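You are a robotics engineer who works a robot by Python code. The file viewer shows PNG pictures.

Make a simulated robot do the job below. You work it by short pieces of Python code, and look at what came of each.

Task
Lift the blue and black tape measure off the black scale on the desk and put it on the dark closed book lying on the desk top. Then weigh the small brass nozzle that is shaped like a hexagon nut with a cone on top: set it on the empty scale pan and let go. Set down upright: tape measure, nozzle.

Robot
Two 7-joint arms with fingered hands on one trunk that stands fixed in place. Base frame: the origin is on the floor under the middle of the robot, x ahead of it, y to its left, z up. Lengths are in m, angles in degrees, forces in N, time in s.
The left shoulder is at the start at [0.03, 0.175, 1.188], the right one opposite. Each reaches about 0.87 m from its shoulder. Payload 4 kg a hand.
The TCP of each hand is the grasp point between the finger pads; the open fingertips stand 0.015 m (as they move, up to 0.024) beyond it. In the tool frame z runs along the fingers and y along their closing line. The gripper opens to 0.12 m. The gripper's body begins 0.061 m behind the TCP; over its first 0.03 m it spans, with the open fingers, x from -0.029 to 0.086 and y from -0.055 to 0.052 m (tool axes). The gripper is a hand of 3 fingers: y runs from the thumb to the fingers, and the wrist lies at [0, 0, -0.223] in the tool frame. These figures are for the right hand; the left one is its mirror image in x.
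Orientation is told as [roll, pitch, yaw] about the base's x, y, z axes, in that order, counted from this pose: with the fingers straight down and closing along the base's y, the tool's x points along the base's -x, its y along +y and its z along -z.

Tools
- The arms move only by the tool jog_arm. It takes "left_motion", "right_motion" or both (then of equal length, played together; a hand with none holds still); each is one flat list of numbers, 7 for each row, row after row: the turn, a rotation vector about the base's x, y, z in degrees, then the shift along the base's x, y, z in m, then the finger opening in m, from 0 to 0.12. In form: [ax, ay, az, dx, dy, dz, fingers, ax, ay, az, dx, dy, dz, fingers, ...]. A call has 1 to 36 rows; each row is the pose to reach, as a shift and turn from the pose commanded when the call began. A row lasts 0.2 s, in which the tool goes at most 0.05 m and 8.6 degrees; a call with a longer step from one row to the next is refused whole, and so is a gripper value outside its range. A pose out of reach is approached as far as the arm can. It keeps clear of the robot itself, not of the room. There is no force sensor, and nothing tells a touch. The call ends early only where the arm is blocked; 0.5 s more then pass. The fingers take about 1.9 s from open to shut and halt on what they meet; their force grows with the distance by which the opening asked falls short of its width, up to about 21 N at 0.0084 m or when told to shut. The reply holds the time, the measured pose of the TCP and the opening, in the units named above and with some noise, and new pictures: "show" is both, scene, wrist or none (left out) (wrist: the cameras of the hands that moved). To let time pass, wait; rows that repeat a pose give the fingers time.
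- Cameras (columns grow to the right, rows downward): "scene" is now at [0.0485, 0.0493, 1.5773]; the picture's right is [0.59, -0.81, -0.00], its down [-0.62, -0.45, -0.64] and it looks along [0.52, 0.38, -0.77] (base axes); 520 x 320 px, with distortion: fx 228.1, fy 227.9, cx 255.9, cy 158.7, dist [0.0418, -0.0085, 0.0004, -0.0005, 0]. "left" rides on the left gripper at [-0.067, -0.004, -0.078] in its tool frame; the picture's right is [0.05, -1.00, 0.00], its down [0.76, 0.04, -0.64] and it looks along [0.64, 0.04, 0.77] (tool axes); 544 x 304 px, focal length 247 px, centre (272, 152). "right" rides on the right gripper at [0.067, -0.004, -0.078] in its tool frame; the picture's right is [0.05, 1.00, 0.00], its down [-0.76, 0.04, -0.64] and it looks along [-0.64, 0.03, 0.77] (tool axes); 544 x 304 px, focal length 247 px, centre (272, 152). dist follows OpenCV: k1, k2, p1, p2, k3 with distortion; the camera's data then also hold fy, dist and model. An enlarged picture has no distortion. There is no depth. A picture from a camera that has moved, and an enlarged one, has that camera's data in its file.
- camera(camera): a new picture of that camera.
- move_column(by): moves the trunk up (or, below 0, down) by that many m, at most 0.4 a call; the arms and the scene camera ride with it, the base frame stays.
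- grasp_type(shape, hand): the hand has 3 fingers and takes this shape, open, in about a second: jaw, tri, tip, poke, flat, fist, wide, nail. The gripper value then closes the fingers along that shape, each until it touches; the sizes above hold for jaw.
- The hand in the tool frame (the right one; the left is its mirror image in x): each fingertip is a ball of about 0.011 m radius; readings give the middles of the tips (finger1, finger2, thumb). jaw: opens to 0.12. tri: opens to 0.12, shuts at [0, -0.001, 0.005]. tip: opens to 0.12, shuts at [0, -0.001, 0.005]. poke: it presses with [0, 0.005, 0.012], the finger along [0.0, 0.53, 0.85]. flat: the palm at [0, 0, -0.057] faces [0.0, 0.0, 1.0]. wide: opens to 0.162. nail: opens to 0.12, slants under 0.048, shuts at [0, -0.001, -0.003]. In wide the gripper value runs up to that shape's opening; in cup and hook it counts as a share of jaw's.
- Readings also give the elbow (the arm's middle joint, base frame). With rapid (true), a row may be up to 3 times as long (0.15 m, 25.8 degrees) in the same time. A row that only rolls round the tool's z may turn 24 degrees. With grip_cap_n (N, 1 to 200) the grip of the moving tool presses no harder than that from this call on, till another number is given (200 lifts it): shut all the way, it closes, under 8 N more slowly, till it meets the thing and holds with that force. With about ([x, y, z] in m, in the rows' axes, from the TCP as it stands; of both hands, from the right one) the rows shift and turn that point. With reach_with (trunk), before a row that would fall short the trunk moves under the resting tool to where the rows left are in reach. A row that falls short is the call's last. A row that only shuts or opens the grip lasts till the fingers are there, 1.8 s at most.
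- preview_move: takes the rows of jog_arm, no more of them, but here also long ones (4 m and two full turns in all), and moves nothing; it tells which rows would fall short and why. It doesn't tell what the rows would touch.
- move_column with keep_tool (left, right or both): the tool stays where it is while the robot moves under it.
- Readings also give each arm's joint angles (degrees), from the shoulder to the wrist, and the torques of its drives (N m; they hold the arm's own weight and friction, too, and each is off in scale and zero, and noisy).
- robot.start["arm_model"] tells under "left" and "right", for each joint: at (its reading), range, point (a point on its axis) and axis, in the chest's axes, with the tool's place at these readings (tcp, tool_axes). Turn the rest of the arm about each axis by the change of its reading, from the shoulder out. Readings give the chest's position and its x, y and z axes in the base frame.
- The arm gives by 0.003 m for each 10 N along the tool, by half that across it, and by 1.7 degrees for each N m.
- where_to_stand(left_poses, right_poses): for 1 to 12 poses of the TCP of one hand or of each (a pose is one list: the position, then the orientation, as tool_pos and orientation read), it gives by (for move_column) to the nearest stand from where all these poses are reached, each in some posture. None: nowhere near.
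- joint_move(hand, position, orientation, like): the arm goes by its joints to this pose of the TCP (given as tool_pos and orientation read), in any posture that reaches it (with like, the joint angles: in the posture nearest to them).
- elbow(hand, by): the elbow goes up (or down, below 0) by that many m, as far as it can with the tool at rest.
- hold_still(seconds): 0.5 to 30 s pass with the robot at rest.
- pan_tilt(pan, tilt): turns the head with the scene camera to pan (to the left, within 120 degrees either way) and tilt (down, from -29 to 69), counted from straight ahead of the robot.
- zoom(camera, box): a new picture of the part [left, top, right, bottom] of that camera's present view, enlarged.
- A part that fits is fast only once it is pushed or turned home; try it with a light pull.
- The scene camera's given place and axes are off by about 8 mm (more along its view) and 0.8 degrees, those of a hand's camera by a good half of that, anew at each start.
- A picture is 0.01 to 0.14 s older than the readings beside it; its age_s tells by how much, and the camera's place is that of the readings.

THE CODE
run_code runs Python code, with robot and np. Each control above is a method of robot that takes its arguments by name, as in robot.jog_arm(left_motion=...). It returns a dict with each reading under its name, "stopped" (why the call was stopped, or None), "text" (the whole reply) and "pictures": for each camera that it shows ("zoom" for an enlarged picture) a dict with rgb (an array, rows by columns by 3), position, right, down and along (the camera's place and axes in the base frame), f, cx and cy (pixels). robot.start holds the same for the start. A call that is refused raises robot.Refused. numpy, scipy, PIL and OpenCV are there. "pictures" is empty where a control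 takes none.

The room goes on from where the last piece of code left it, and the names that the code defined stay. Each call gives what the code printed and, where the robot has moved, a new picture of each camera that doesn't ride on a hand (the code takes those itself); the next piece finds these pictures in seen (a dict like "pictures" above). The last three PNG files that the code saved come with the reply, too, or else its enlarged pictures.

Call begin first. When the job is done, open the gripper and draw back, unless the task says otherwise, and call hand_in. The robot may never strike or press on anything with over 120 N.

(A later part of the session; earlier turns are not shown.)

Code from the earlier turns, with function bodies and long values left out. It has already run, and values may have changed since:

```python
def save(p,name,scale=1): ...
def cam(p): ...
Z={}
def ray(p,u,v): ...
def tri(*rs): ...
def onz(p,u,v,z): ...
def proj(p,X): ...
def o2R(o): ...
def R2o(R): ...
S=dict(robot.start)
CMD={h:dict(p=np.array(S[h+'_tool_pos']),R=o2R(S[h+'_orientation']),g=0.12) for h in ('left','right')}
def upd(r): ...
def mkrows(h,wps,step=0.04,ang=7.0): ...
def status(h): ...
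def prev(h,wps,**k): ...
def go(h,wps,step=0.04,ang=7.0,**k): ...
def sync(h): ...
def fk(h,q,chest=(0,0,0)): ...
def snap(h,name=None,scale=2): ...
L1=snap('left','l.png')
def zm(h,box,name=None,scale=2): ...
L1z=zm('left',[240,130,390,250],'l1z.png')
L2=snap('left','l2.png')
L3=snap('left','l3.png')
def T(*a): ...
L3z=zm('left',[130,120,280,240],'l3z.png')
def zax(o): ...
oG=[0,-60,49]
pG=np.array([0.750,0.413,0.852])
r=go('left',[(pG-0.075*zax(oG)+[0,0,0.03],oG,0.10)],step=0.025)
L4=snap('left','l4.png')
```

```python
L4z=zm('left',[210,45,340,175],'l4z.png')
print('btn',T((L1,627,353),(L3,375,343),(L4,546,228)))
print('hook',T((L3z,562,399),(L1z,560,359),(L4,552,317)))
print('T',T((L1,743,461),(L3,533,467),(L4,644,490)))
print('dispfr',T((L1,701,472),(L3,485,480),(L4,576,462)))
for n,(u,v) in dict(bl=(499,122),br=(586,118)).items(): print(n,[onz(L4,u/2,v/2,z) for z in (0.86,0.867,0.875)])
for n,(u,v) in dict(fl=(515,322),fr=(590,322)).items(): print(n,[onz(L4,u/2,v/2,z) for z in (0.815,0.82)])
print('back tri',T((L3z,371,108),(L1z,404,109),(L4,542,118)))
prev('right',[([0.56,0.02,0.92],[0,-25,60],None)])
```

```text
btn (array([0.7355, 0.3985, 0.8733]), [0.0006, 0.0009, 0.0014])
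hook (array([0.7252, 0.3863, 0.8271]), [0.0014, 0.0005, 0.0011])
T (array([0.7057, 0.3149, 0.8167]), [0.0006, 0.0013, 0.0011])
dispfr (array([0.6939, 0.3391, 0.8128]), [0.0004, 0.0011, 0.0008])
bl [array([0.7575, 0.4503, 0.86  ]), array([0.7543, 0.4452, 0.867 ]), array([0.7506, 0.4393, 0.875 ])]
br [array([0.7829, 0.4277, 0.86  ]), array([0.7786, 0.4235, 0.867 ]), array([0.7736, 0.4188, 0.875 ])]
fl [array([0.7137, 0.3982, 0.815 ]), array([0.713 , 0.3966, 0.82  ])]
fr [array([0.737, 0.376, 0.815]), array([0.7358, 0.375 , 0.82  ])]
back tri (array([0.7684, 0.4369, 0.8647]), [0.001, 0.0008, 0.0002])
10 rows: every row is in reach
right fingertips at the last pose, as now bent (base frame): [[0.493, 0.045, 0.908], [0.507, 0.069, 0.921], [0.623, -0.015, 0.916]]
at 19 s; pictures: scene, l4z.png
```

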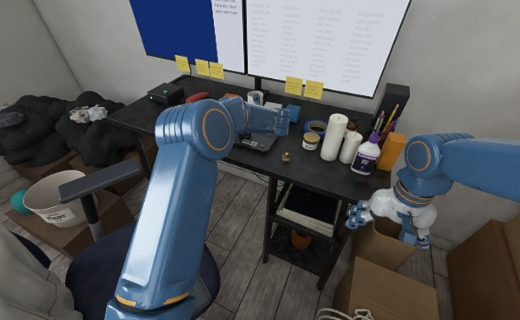

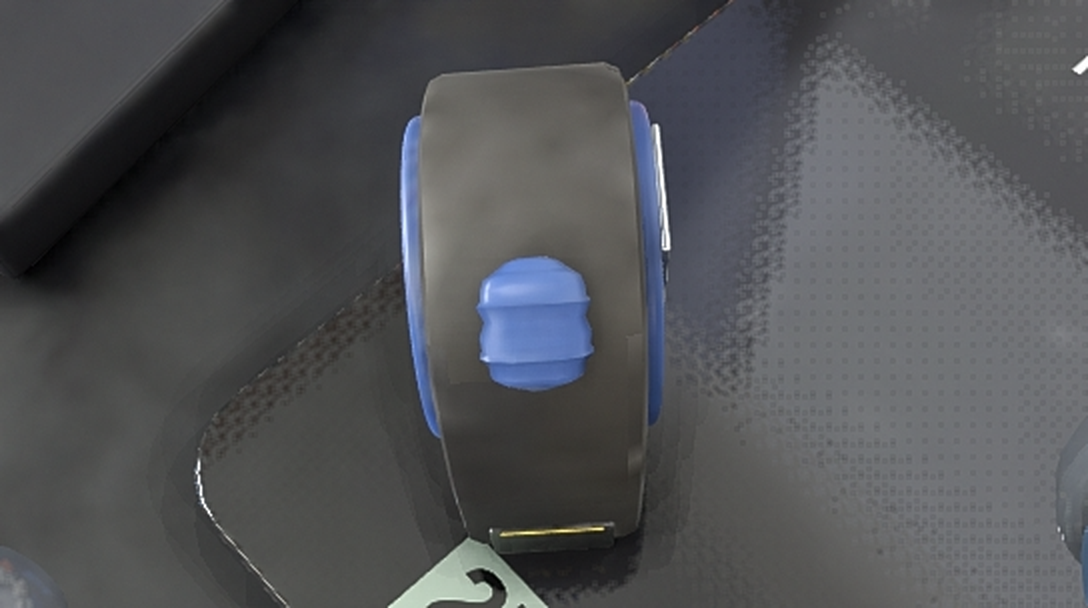

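```python
def onplane(p,u,v,x0,n):
    o,d=ray(p,u,v);n=np.array(n,float);return (o+d*((np.array(x0)-o)@n)/(d@n)).round(4)
ya=np.radians(49.5);ax=np.array([np.cos(ya),np.sin(ya),0]);ny=np.array([-np.sin(ya),np.cos(ya),0])
hook=np.array([0.7252,0.3863,0.827])
for uv in ((412,258),(358,163),(478,340)):
    X=onplane(L1z,uv[0]/2,uv[1]/2,hook+0.019*ny,ny);print(X,(X-hook)@ax)
r=go('right',[([0.52,0.05,0.90],[0,-30,58],None)],step=0.03)
R1=snap('right','r1.png')
```

```text
[0.7357 0.4278 0.8464] 0.03837605207986828
[0.7501 0.4447 0.8642] 0.060578964794463404
[0.7184 0.4077 0.8453] 0.01185644093519549
right t 21.8 pos [0.5213, 0.0484, 0.9006] ori [-0.1, -29.9, 58.0] gap 0.12 q [-3.9, 37.0, 21.7, 101.3, -26.5, 29.5, -109.4] elbow [0.2552, -0.2335, 1.2286] chest [0.0009, 0.0006, 0.9895]
at 22 s; pictures: scene, r1.png
```

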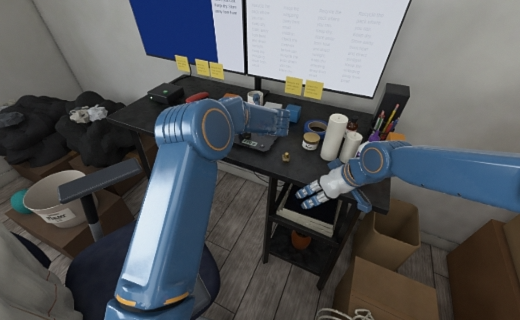

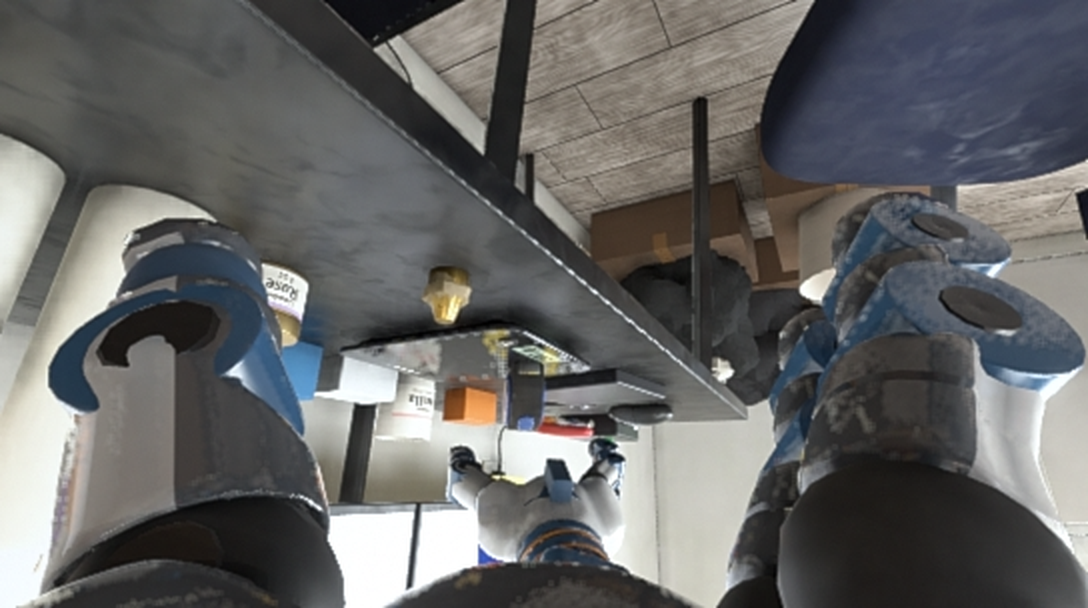

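```python
def flip(p):
    q=dict(p);h,w=p['rgb'].shape[:2]
    q['rgb']=p['rgb'][::-1,::-1];q['right']=-np.array(p['right']);q['down']=-np.array(p['down']);q['cx']=w-1-p['cx'];q['cy']=h-1-p['cy'];return q
def rz(box,name,scale=2):
    p=flip(zm('right',box));save(p,name,scale);return p
print(cam(R1))
R1z=rz([190,150,350,300],'r1z.png')
R1n=rz([195,120,255,175],'r1n.png')
tp=np.array(S['left_tool_pos']);Rl=o2R(S['left_orientation'])
for v in ([0,0,0],[0.032,0,-0.061],[0.067,0,-0.078],[-0.067,0,-0.078],[0.032,0,-0.109],[0,0,-0.223]): print(v,2*proj(R1z,tp+Rl@v))
```

```text
{'position': array([ 0.474 , -0.0357,  0.9348]), 'right': array([-0.8701,  0.492 , -0.0282]), 'down': array([0.1464, 0.3126, 0.9385]), 'along': array([ 0.4706,  0.8126, -0.3441]), 'f': 247.4, 'cx': 272.0, 'cy': 152.0, 'age_s': 0.02}
[0, 0, 0] [544.54699737 265.39731219]
[0.032, 0, -0.061] [509.12560238 262.3771255 ]
[0.067, 0, -0.078] [487.20819982 330.17292058]
[-0.067, 0, -0.078] [534.9869607   -6.80180786]
[0.032, 0, -0.109] [481.76401404 187.77296196]
[0, 0, -0.223] [ 391.54656459 -243.15658636]
at 22 s; pictures: r1z.png, r1n.png
```

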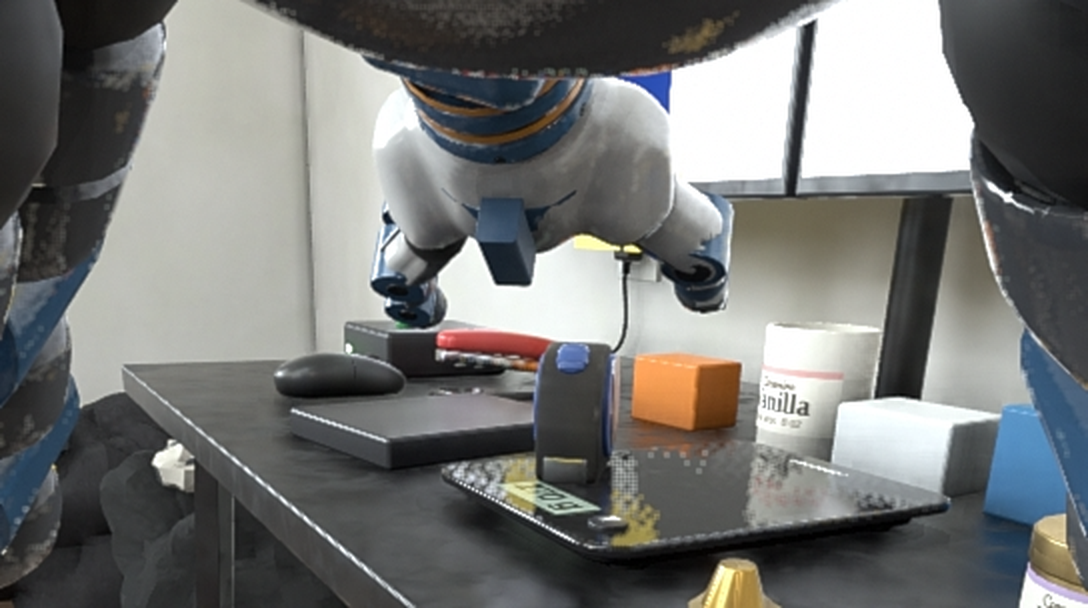

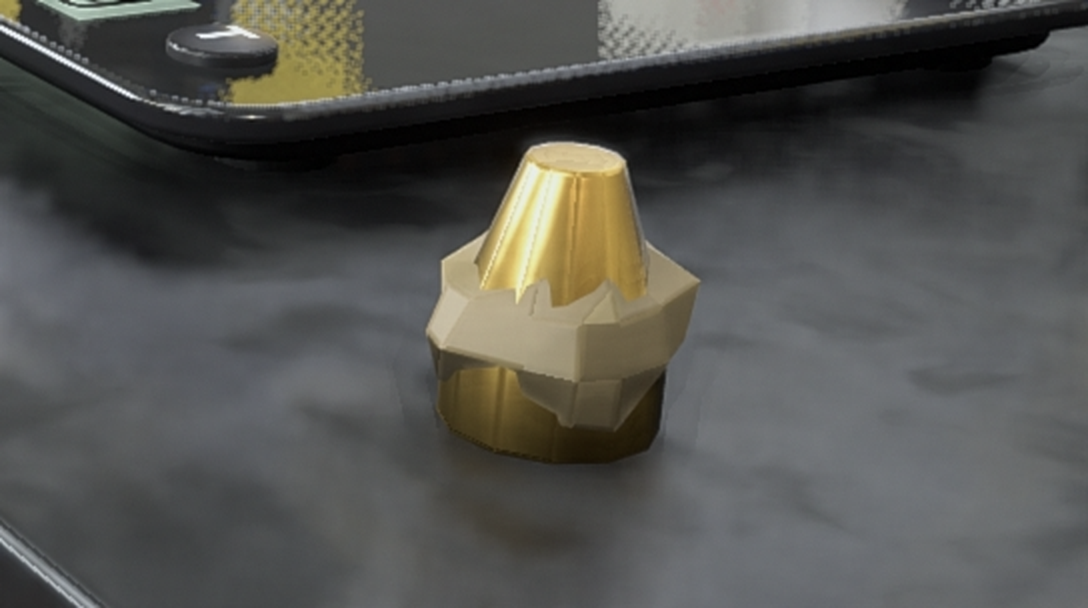

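```python
def toolray(p,u,v,tp,R):
    o,d=ray(p,u/2,v/2);return R.T@(o-tp),R.T@d
tp0=np.array(robot.start['left_tool_pos']);Rl0=o2R(robot.start['left_orientation'])
for a,b in (((78,25),(475,240)),((113,45),(517,243)),((92,125),(497,285)),((128,143),(532,285))):
    print(tri(toolray(Z['b'],*a,tp0,Rl0),toolray(R1z,*b,tp,Rl)))
for f in S['left_fingertips']: print(2*proj(R1z,tp+Rl@np.array(f)))
for X in ([0.7355,0.3985,0.8733],[0.7252,0.3863,0.8271],[0.7057,0.3149,0.8167]): print(2*proj(R1z,X))
```

```text
(array([ 0.0564, -0.0064, -0.1254]), [0.0033, 0.0033])
(array([ 0.0576, -0.0195, -0.1258]), [0.0029, 0.0029])
(array([ 0.0577, -0.0075, -0.0979]), [0.0024, 0.0024])
(array([ 0.0568, -0.019 , -0.0969]), [0.0023, 0.0023])
[417.69221035 236.05185274]
[408.8112777 294.39556  ]
[686.6356551  274.91712366]
[558.35857418 363.12643802]
[549.72099444 461.66905306]
[593.29249643 522.37061258]
at 22 s; pictures: none, as the robot has not moved
```

```python
oG=[0,-60,49.5]; pG=np.array([0.7478,0.4126,0.850])
r=go('left',[(pG-0.05*zax(oG)+[0,0,0.005],oG,0.075),(pG,None,None),(pG,None,None)],step=0.012)
L5=snap('left','l5.png'); R2z=rz([215,150,325,240],'r2z.png')
print(S['left_fingertips'])
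```

```text
left t 24.1 pos [0.7488, 0.4127, 0.8501] ori [-0.1, -59.9, 49.3] gap 0.075 q [10.3, 62.8, 2.7, 55.5, 79.3, -45.3, 12.6] elbow [0.3382, 0.2692, 1.0852] chest [0.0009, 0.0006, 0.9895]
[[-0.0156, 0.0473, 0.0048], [0.015, 0.0482, 0.0048], [-0.0001, -0.0504, 0.0032]]
at 24 s; pictures: scene, l5.png, r2z.png
```

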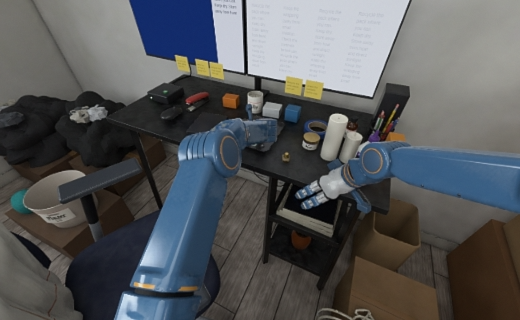

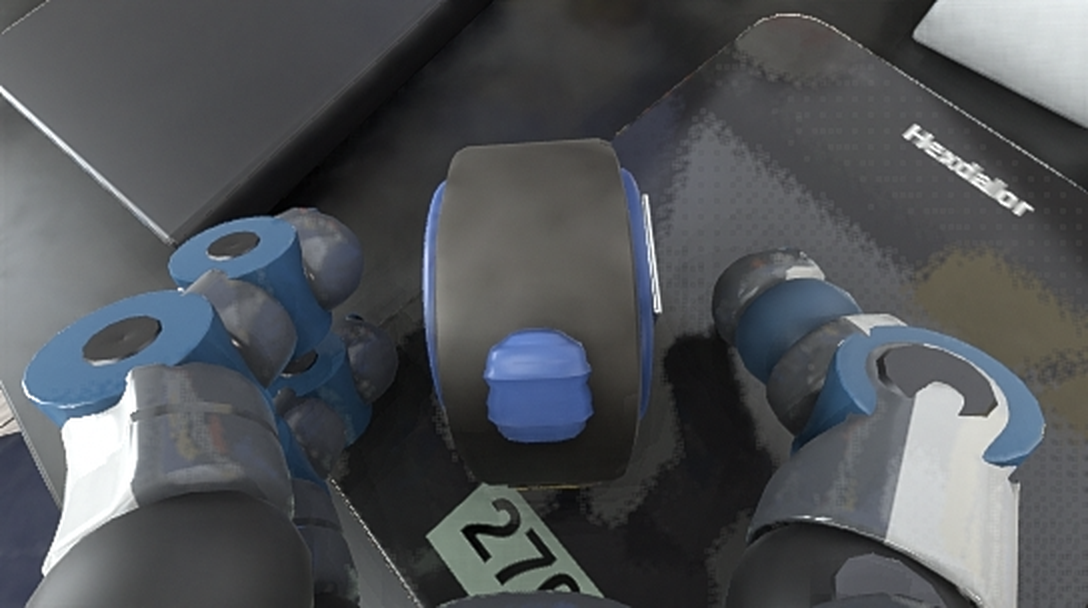

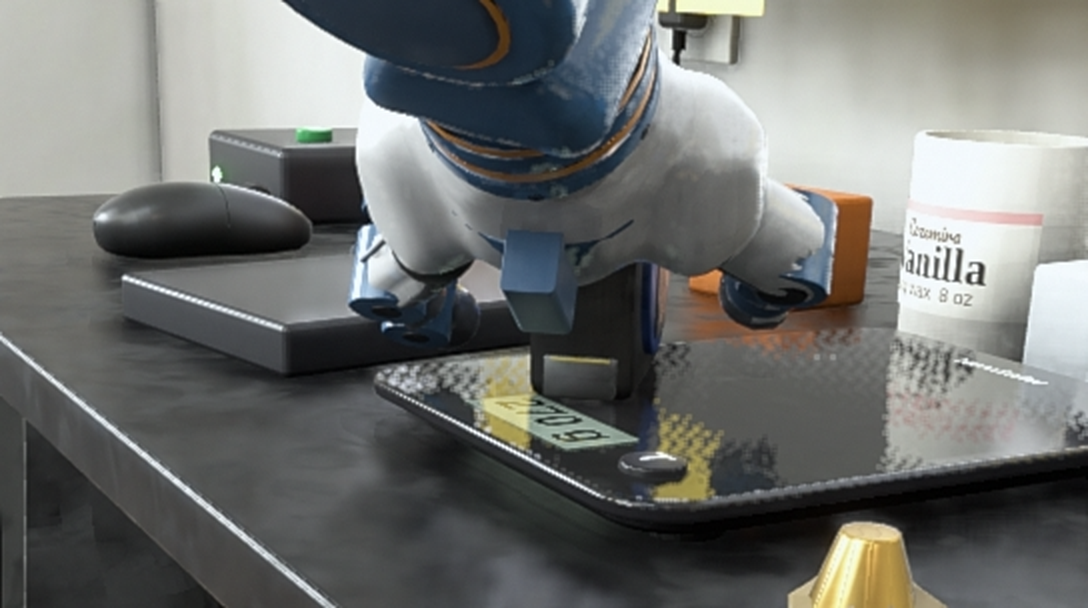

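```python
r=go('left',[(None,None,g) for g in (0.065,0.055,0.049,0.045,0.041,0.037,0.033,0.028,0.02,0.02)])
print(S['left_fingertips'])
L6=snap('left','l6.png'); R3z=rz([215,150,325,240],'r3z.png')
```

```text
left t 28.8 pos [0.7489, 0.4127, 0.85] ori [-0.1, -59.9, 49.3] gap 0.0317 q [10.3, 62.7, 2.6, 55.6, 79.3, -45.3, 12.7] elbow [0.3375, 0.2681, 1.0839] chest [0.0011, 0.0006, 0.9895]
[[-0.0157, 0.0248, 0.0037], [0.0147, 0.0253, 0.004], [0.0, -0.024, 0.0022]]
at 29 s; pictures: scene, l6.png, r3z.png
```

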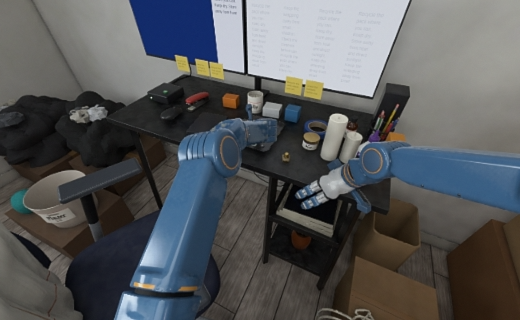

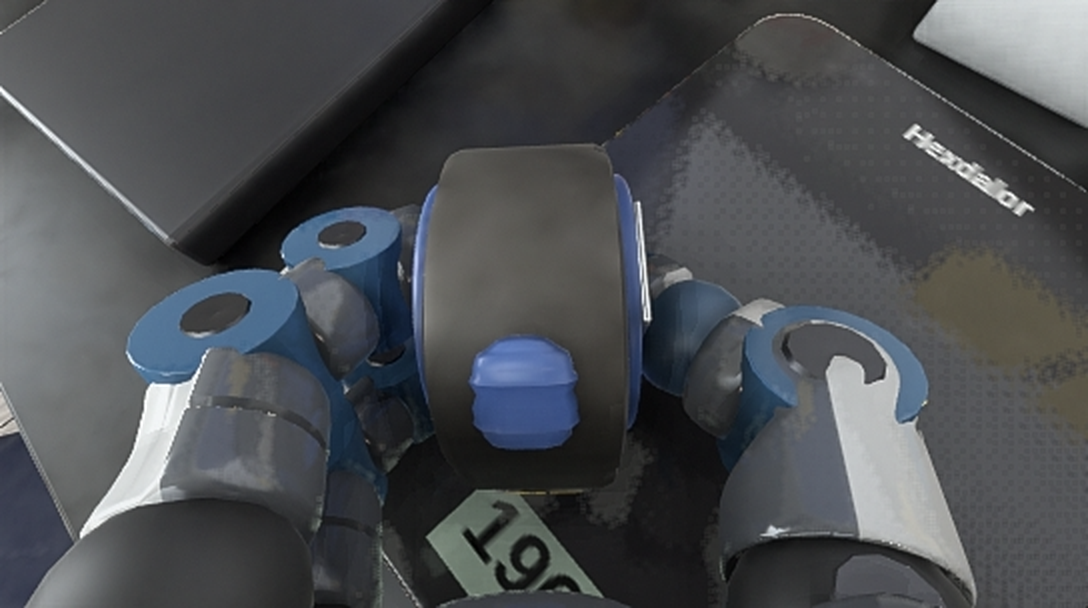

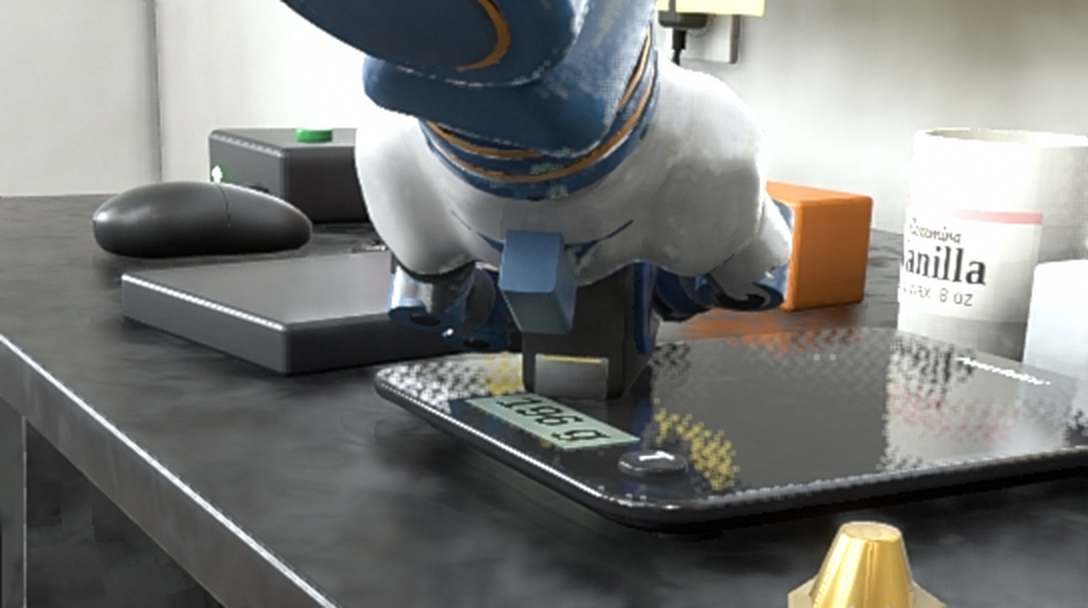

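```python
r=go('left',[(pG+[0,0,0.012],None,None)],step=0.004)
r=go('left',[(pG+[0,0,0.045],None,None)],step=0.008)
print(S['left_fingertips'])
L7=snap('left','l7.png'); R4z=rz([215,150,325,240],'r4z.png')
```

```text
left t 29.8 pos [0.7481, 0.4139, 0.8641] ori [-0.1, -59.9, 49.3] gap 0.0311 q [10.1, 61.4, 3.2, 55.8, 80.3, -45.7, 11.0] elbow [0.335, 0.2695, 1.0913] chest [0.0012, 0.0007, 0.9895]
left t 31.3 pos [0.7488, 0.4141, 0.8957] ori [0.0, -59.9, 49.3] gap 0.0311 q [9.8, 58.7, 4.5, 55.5, 82.8, -46.8, 6.6] elbow [0.3273, 0.27, 1.1049] chest [0.0013, 0.0008, 0.9895]
[[-0.0146, 0.0256, 0.0038], [0.0147, 0.0253, 0.004], [0.0, -0.024, 0.0022]]
at 31 s; pictures: scene, l7.png, r4z.png
```

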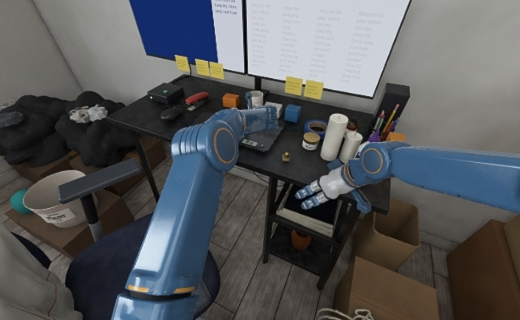

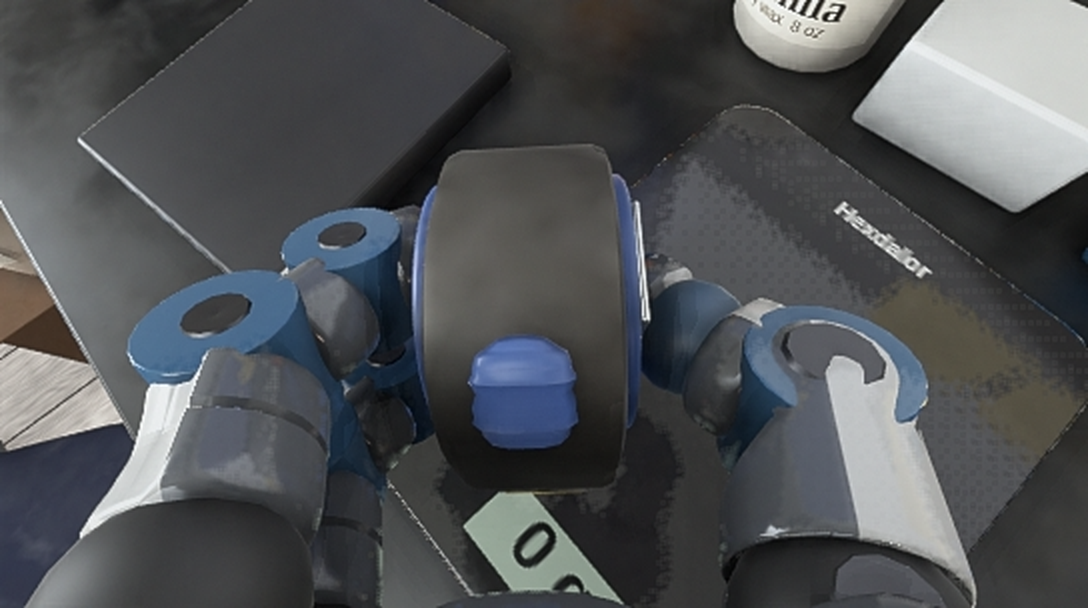

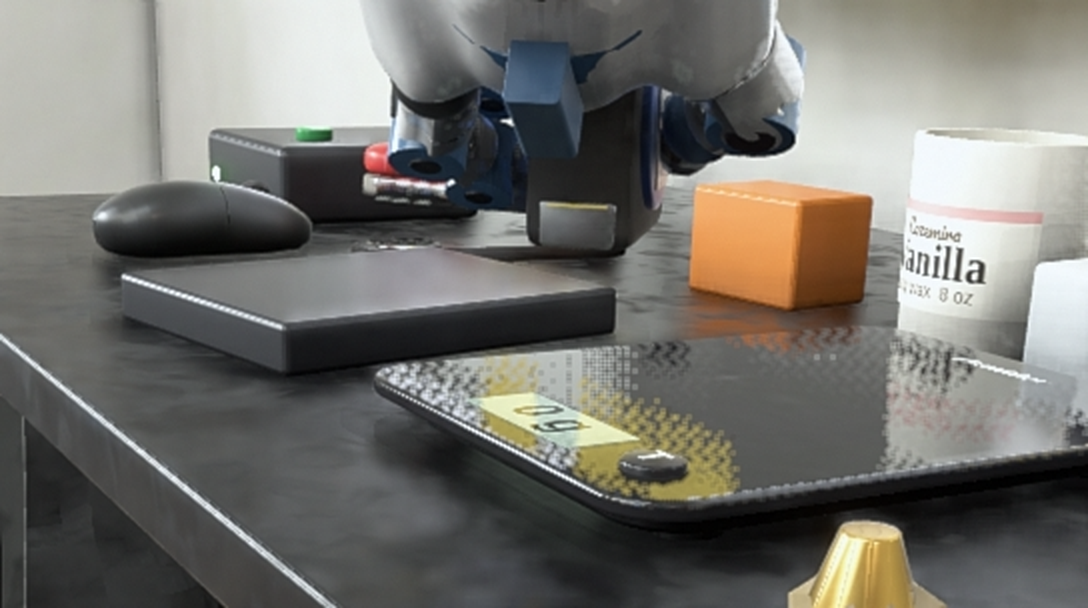

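```python
oP=[0,-60,32]; pP=np.array([0.738,0.587,0.895])
r=go('left',[(pP,oP,None)],step=0.015,ang=3)
L8=snap('left','l8.png'); R5z=rz([235,150,335,230],'r5z.png')
print('book fl',T((L2,395,472),(L4,152,73),(L7,78,140)))
print('book fr',T((L1,430,421),(L2,632,487),(L4,306,194),(L5,170,240)))
print('book br',T((L1,465,234),(L2,631,245),(L3,279,211),(L7,508,50)))
print('logo',T((L1,684,231),(L2,906,241),(L3,521,208),(L4,815,141),(L5,968,170),(L7,883,240)))
print('disp corner',T((L1,606,449),(L3,382,456),(L4,478,353),(L5,426,536),(L7,463,526)))
```

```text
left t 34.1 pos [0.7372, 0.5857, 0.8955] ori [0.1, -59.9, 31.9] gap 0.0314 q [34.4, 60.3, 20.8, 40.3, 102.1, -20.6, -43.8] elbow [0.2886, 0.3737, 1.0598] chest [0.0012, 0.0007, 0.9895]
book fl (array([0.6628, 0.6468, 0.8127]), [0.0003, 0.0006, 0.0004])
book fr (array([0.6846, 0.5202, 0.8124]), [0.0009, 0.0003, 0.0016, 0.0012])
book br (array([0.8404, 0.5455, 0.8149]), [0.001, 0.0016, 0.0021, 0.0015])
logo (array([0.8811, 0.3684, 0.8137]), [0.0017, 0.0014, 0.0019, 0.0013, 0.0016, 0.0005])
disp corner (array([0.6937, 0.3991, 0.8129]), [0.0008, 0.0003, 0.0006, 0.0011, 0.0004])
at 34 s; pictures: scene, l8.png, r5z.png
```

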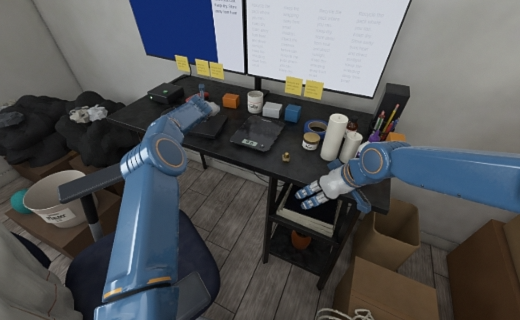

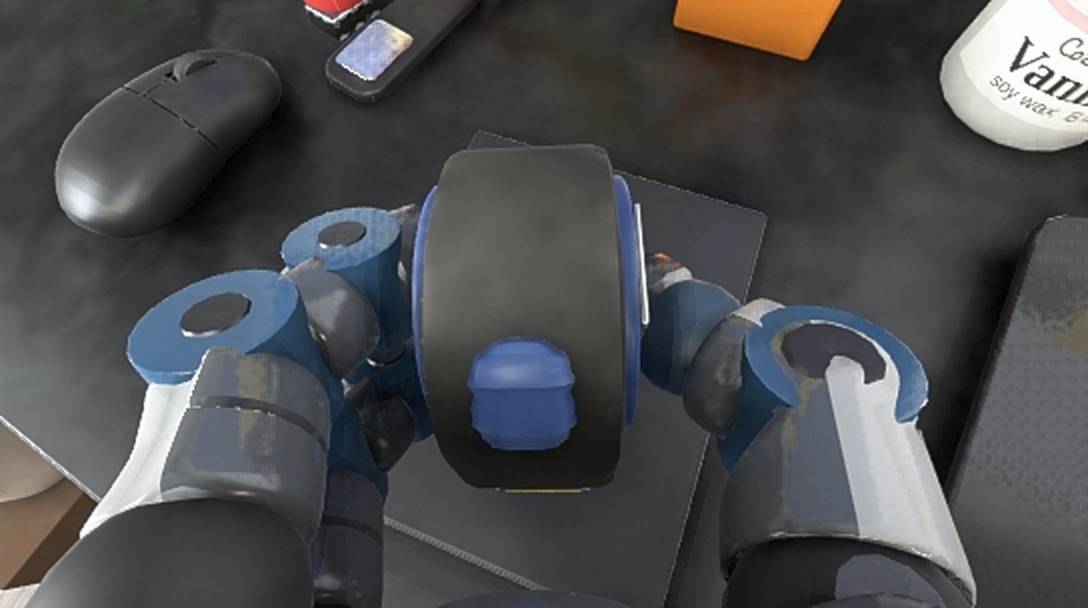

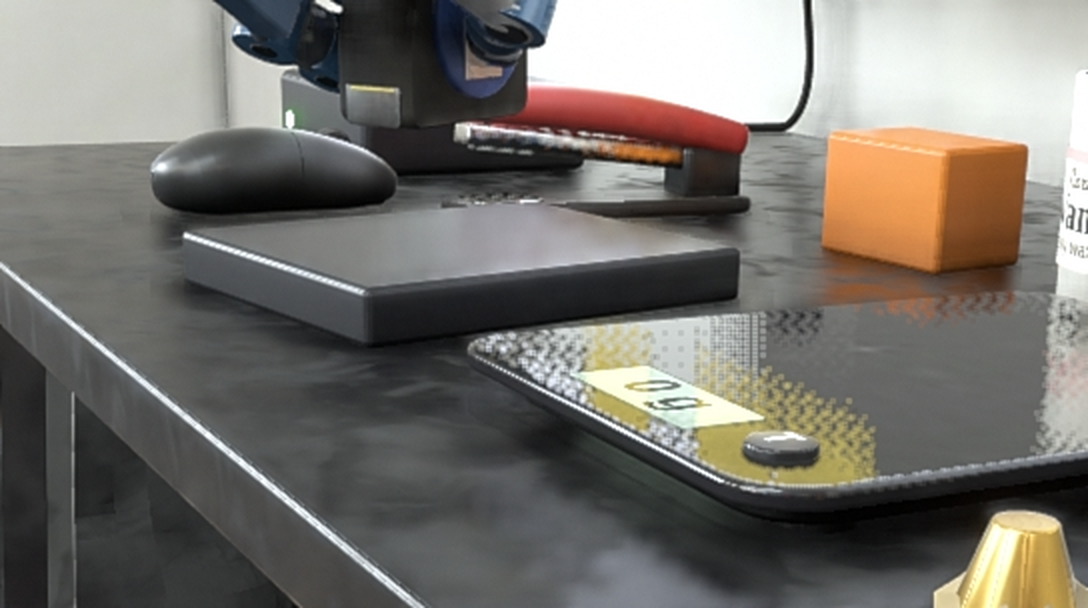

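```python
def zat(p,u,v,xy):
    o,d=ray(p,u/2,v/2);t=np.linalg.norm(np.array(xy)-o[:2])/np.linalg.norm(d[:2]);return (o+t*d).round(4)
print('book fr',zat(R5z,368,290,[0.6846,0.5202]),zat(R5z,368,345,[0.6846,0.5202]),'br',zat(R5z,738,249,[0.8404,0.5455]),'fl',zat(R5z,184,233,[0.6628,0.6468]))
print('disp fr',zat(R5z,688,428,[0.6939,0.3391]),'disp fl',zat(R5z,572,374,[0.6937,0.3991]))
r=go('left',[([0.740,0.588,0.857],None,None)],step=0.008)
R6z=rz([265,165,315,205],'r6z.png')
L9=snap('left','l9.png')
```

```text
book fr [0.6913 0.5176 0.8163] [0.6909 0.5178 0.7987] br [0.8451 0.5425 0.8157] fl [0.6704 0.6446 0.8155]
disp fr [0.7    0.3355 0.816 ] disp fl [0.7002 0.3957 0.8157]
left t 35.4 pos [0.7411, 0.588, 0.8573] ori [0.2, -59.9, 31.9] gap 0.0314 q [34.4, 65.0, 19.4, 37.0, 100.1, -18.2, -41.6] elbow [0.2978, 0.3681, 1.0315] chest [0.0013, 0.0009, 0.9895]
at 35 s; pictures: scene, r6z.png, l9.png
```

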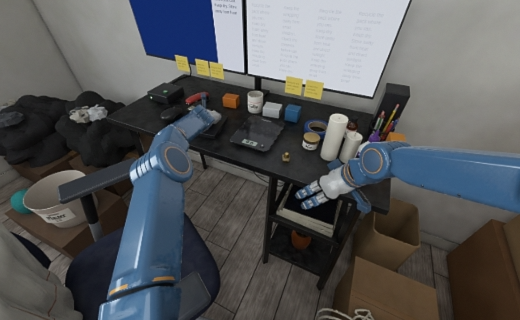

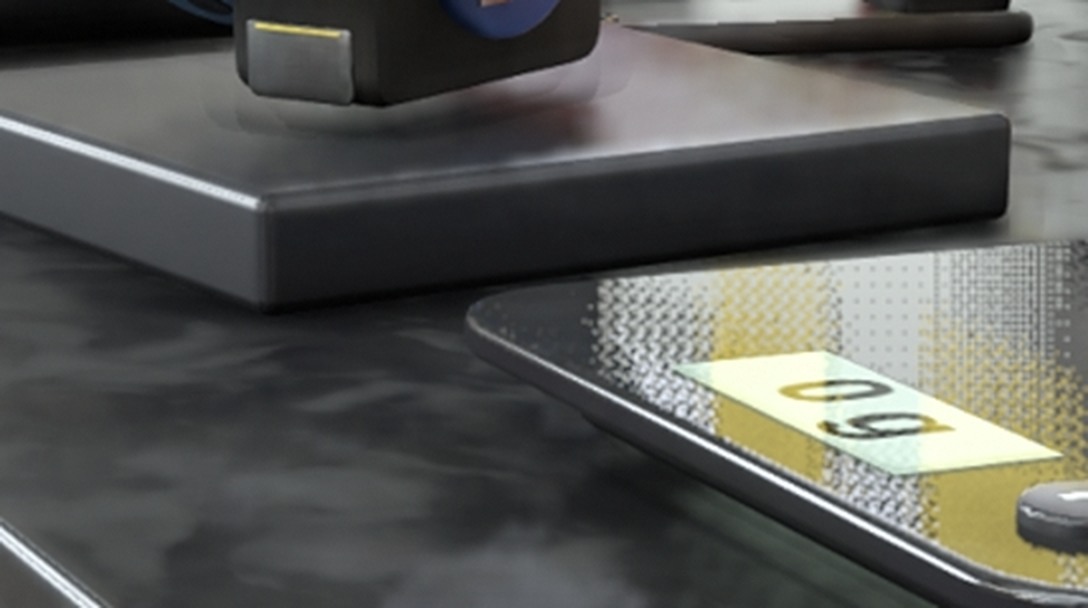

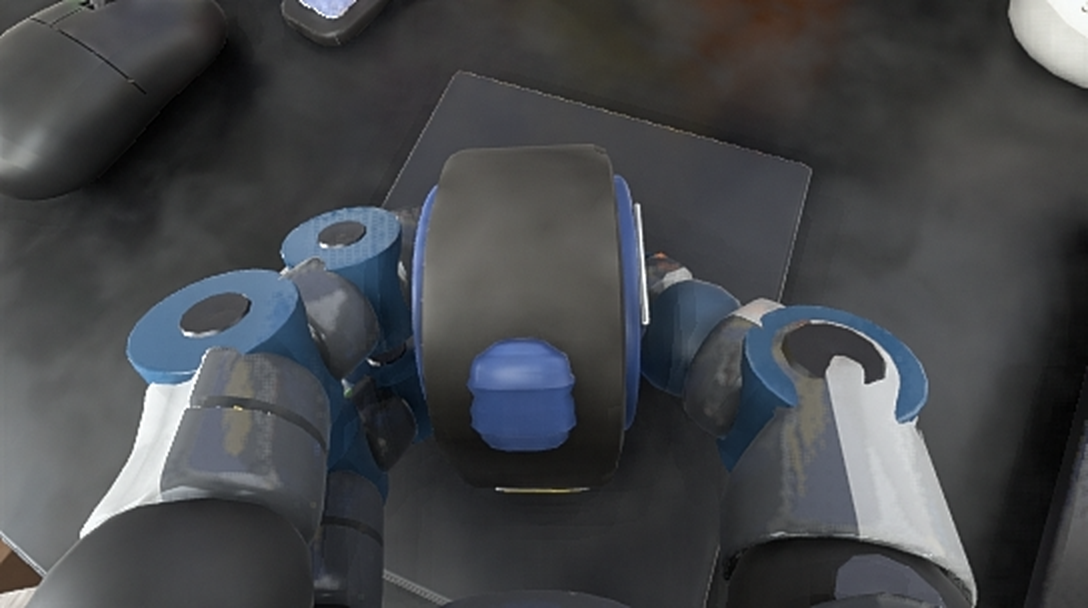

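```python
print(S['left_joint torques'])
r=go('left',[([0.740,0.588,0.851],None,None),(None,None,None)],step=0.002);print(S['left_joint torques'])
R7z=rz([265,160,315,200],'r7z.png')
r=go('left',[([0.740,0.588,0.849],None,None),(None,None,None)],step=0.001);print(S['left_joint torques'])
R8z=rz([265,160,315,200],'r8z.png')
L10=snap('left','l10.png')
```

```text
[-7.15, -24.53, 1.94, -8.26, -0.46, 1.44, 0.13]
left t 36.2 pos [0.7408, 0.5894, 0.8532] ori [0.2, -60.0, 31.9] gap 0.0314 q [34.5, 65.5, 19.1, 36.8, 99.7, -17.8, -41.1] elbow [0.2986, 0.372, 1.0319] chest [0.0011, 0.0008, 0.9895]
[-6.97, -23.95, 1.6, -7.55, -0.42, 1.05, 0.06]
left t 37.0 pos [0.7404, 0.5889, 0.8527] ori [0.3, -59.9, 31.9] gap 0.0315 q [34.4, 65.4, 18.6, 37.2, 99.3, -17.5, -40.2] elbow [0.2965, 0.3702, 1.0311] chest [0.0009, 0.0006, 0.9895]
[-6.44, -19.66, 0.52, -5.41, -0.39, 0.41, 0.05]
at 37 s; pictures: scene, r7z.png, r8z.png, l10.png
```

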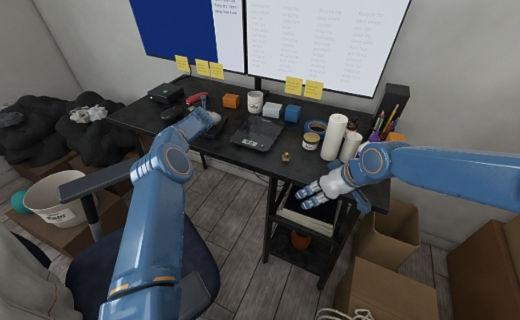

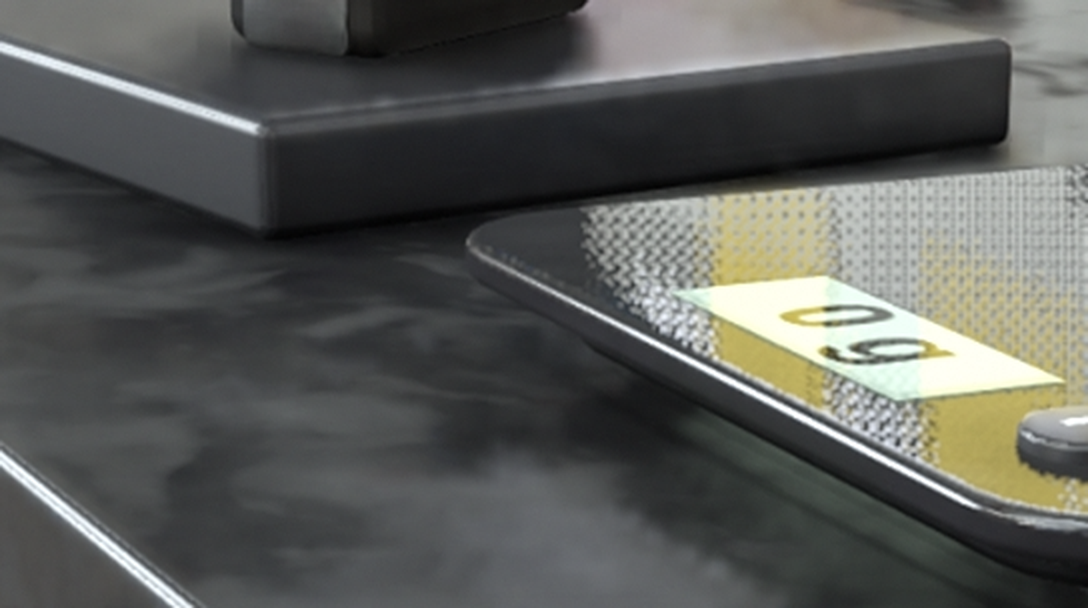

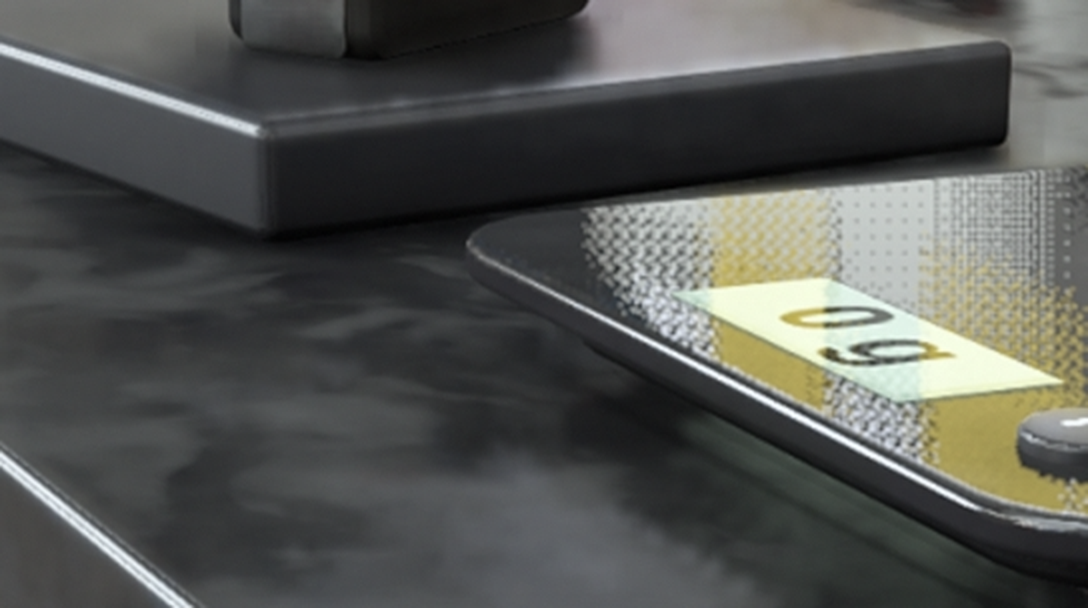

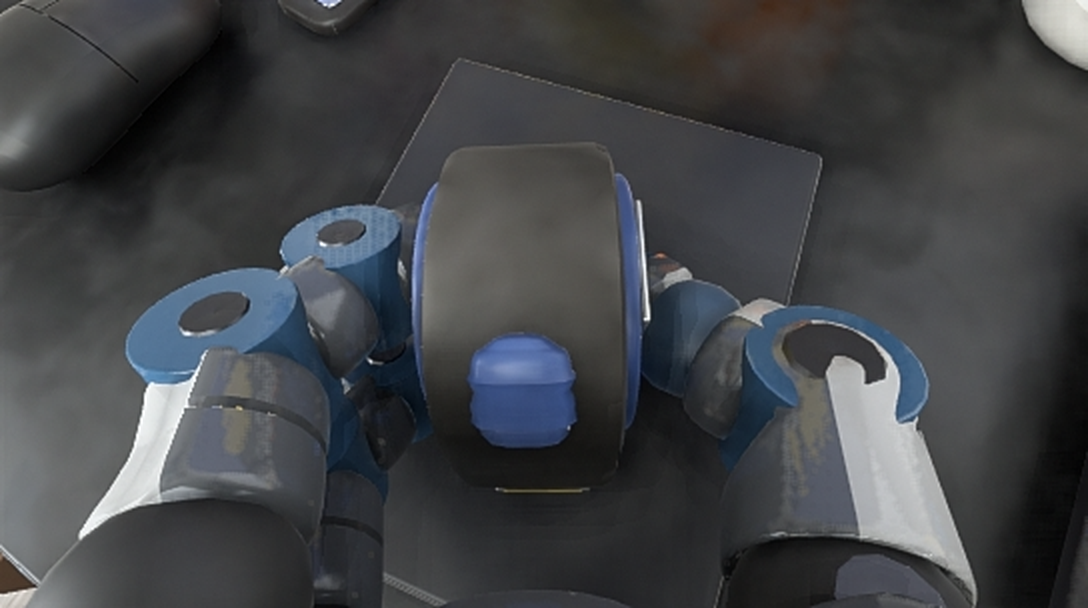

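```python
r=go('left',[([0.740,0.588,0.851],None,None)]+[(None,None,g) for g in (0.026,0.031,0.036,0.042,0.05,0.06,0.075,0.075)])
L11=snap('left','l11.png'); R9z=rz([255,160,335,225],'r9z.png')
```

```text
left t 40.2 pos [0.7396, 0.5888, 0.852] ori [0.3, -59.9, 31.9] gap 0.0742 q [34.5, 65.6, 19.0, 36.8, 99.6, -17.7, -40.9] elbow [0.3022, 0.3681, 1.0309] chest [0.001, 0.0006, 0.9895]
at 40 s; pictures: scene, l11.png, r9z.png
```

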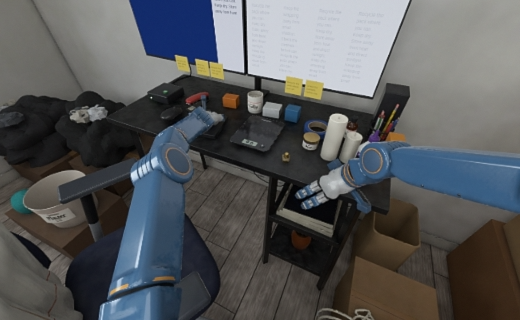

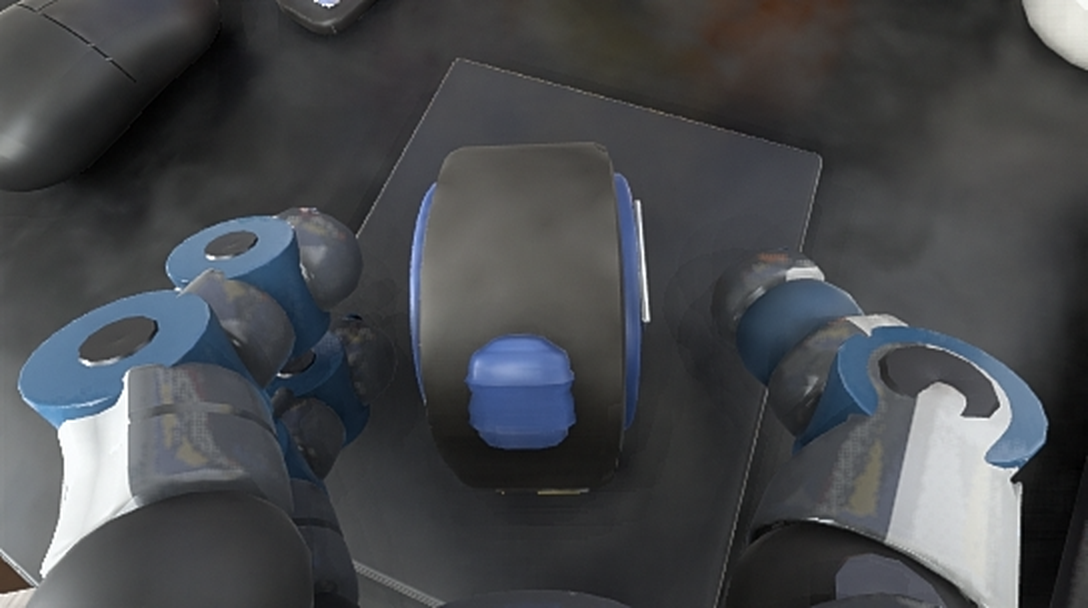

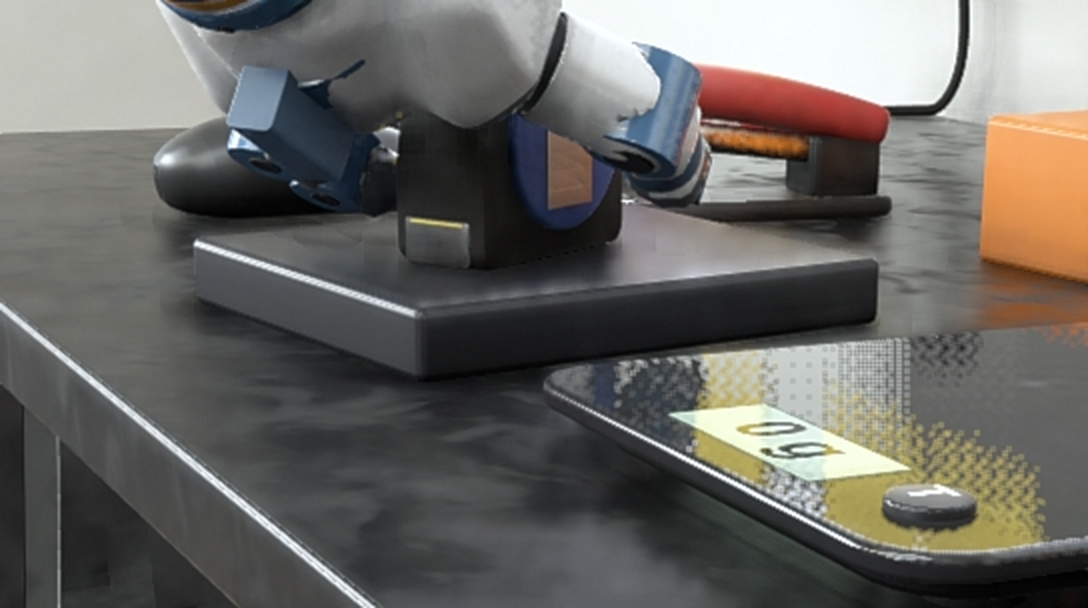

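```python
p=CMD['left']['p']
r=go('left',[(p-0.05*zax(oP)+[0,0,0.015],None,None),(p-0.08*zax(oP)+[0,0,0.07],None,None)],step=0.015)
L12=snap('left','l12.png')
r=go('right',[([0.52,-0.09,0.90],[0,-30,62],None)],step=0.03)
r=go('left',[([0.655,0.23,0.93],[0,-48,10],None)],step=0.03)
L13=snap('left','l13.png'); R10=flip(snap('right'));save(R10,'r10.png',2)
```

```text
left t 42.5 pos [0.6827, 0.5524, 0.9627] ori [0.3, -59.9, 31.9] gap 0.0742 q [29.5, 39.1, 7.8, 69.3, 88.2, -16.9, -15.7] elbow [0.2391, 0.3643, 1.1722] chest [0.001, 0.0007, 0.9895]
right t 43.9 pos [0.5204, -0.0903, 0.8984] ori [-0.3, -30.0, 62.3] gap 0.12 q [22.8, 31.2, 33.8, 104.6, -19.5, 35.5, -135.1] elbow [0.2191, -0.3256, 1.2215] chest [0.0009, 0.0008, 0.9895]
!! None 0.006272160712226665 clock: 46.5
left_tool_pos: [0.658, 0.2285, 0.9353]
left_orientation: [0.3, -48.1, 9.8]
left_finger_gap: 0.0743
left_shape: jaw
left_fingertips: [[-0.0165, 0.0475, 0.0041], [0.0147, 0.0478, 0.004], [0.0002, -0.0497, 0.0029]]
left_joint angles: [9.0, 32.3, 13.8, 97.6, 84.9, -27.3, -7.9]
left_joint torques: [-5.1, -15.4, 2.55, -6.53, -0.61, 0.26, 0.07]
left_elbow: [0.234, 0.2875, 1.2278]
right_tool_pos: [0.5204, -0.0903, 0.8981]
right_orientation: [-0.3, -30.0, 62.2]
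right_finger_gap: 0.12
right_shape: jaw
right_fingertips: [[0.0146, 0.0694, 0.0053], [-0.0152, 0.0695, 0.0045], [-0.0002, -0.0718, 0.0037]]
right_joint angles: [22.7, 31.2, 33.7, 104.6, -19.6, 35.5, -135.0]
right_joint torques: [-4.55, -11.87, 4.9, -3.5, 0.39, -0.22, -0.07]
right_elbow: [0.2191, -0.3256, 1.2215]
left joints allow a turn about the tool's z of: [160.0, -180.0]
trunk travel left (down, up): [-0.05, 0.49]
chest position: [0.0009, 0.0007, 0.9895]
chest axes: [[1.0, 0.0, -0.0004], [0.0, 1.0, -0.0001], [0.0004, 0.0001, 1.0]]
head pan, tilt: [25.1, 41.9]
left t 46.5 pos [0.658, 0.2285, 0.9353] ori [0.3, -48.1, 9.8] gap 0.0743 q [9.0, 32.3, 13.8, 97.6, 84.9, -27.3, -7.9] elbow [0.234, 0.2875, 1.2278] chest [0.0009, 0.0007, 0.9895]
at 46 s; pictures: scene, l12.png, l13.png, r10.png
```

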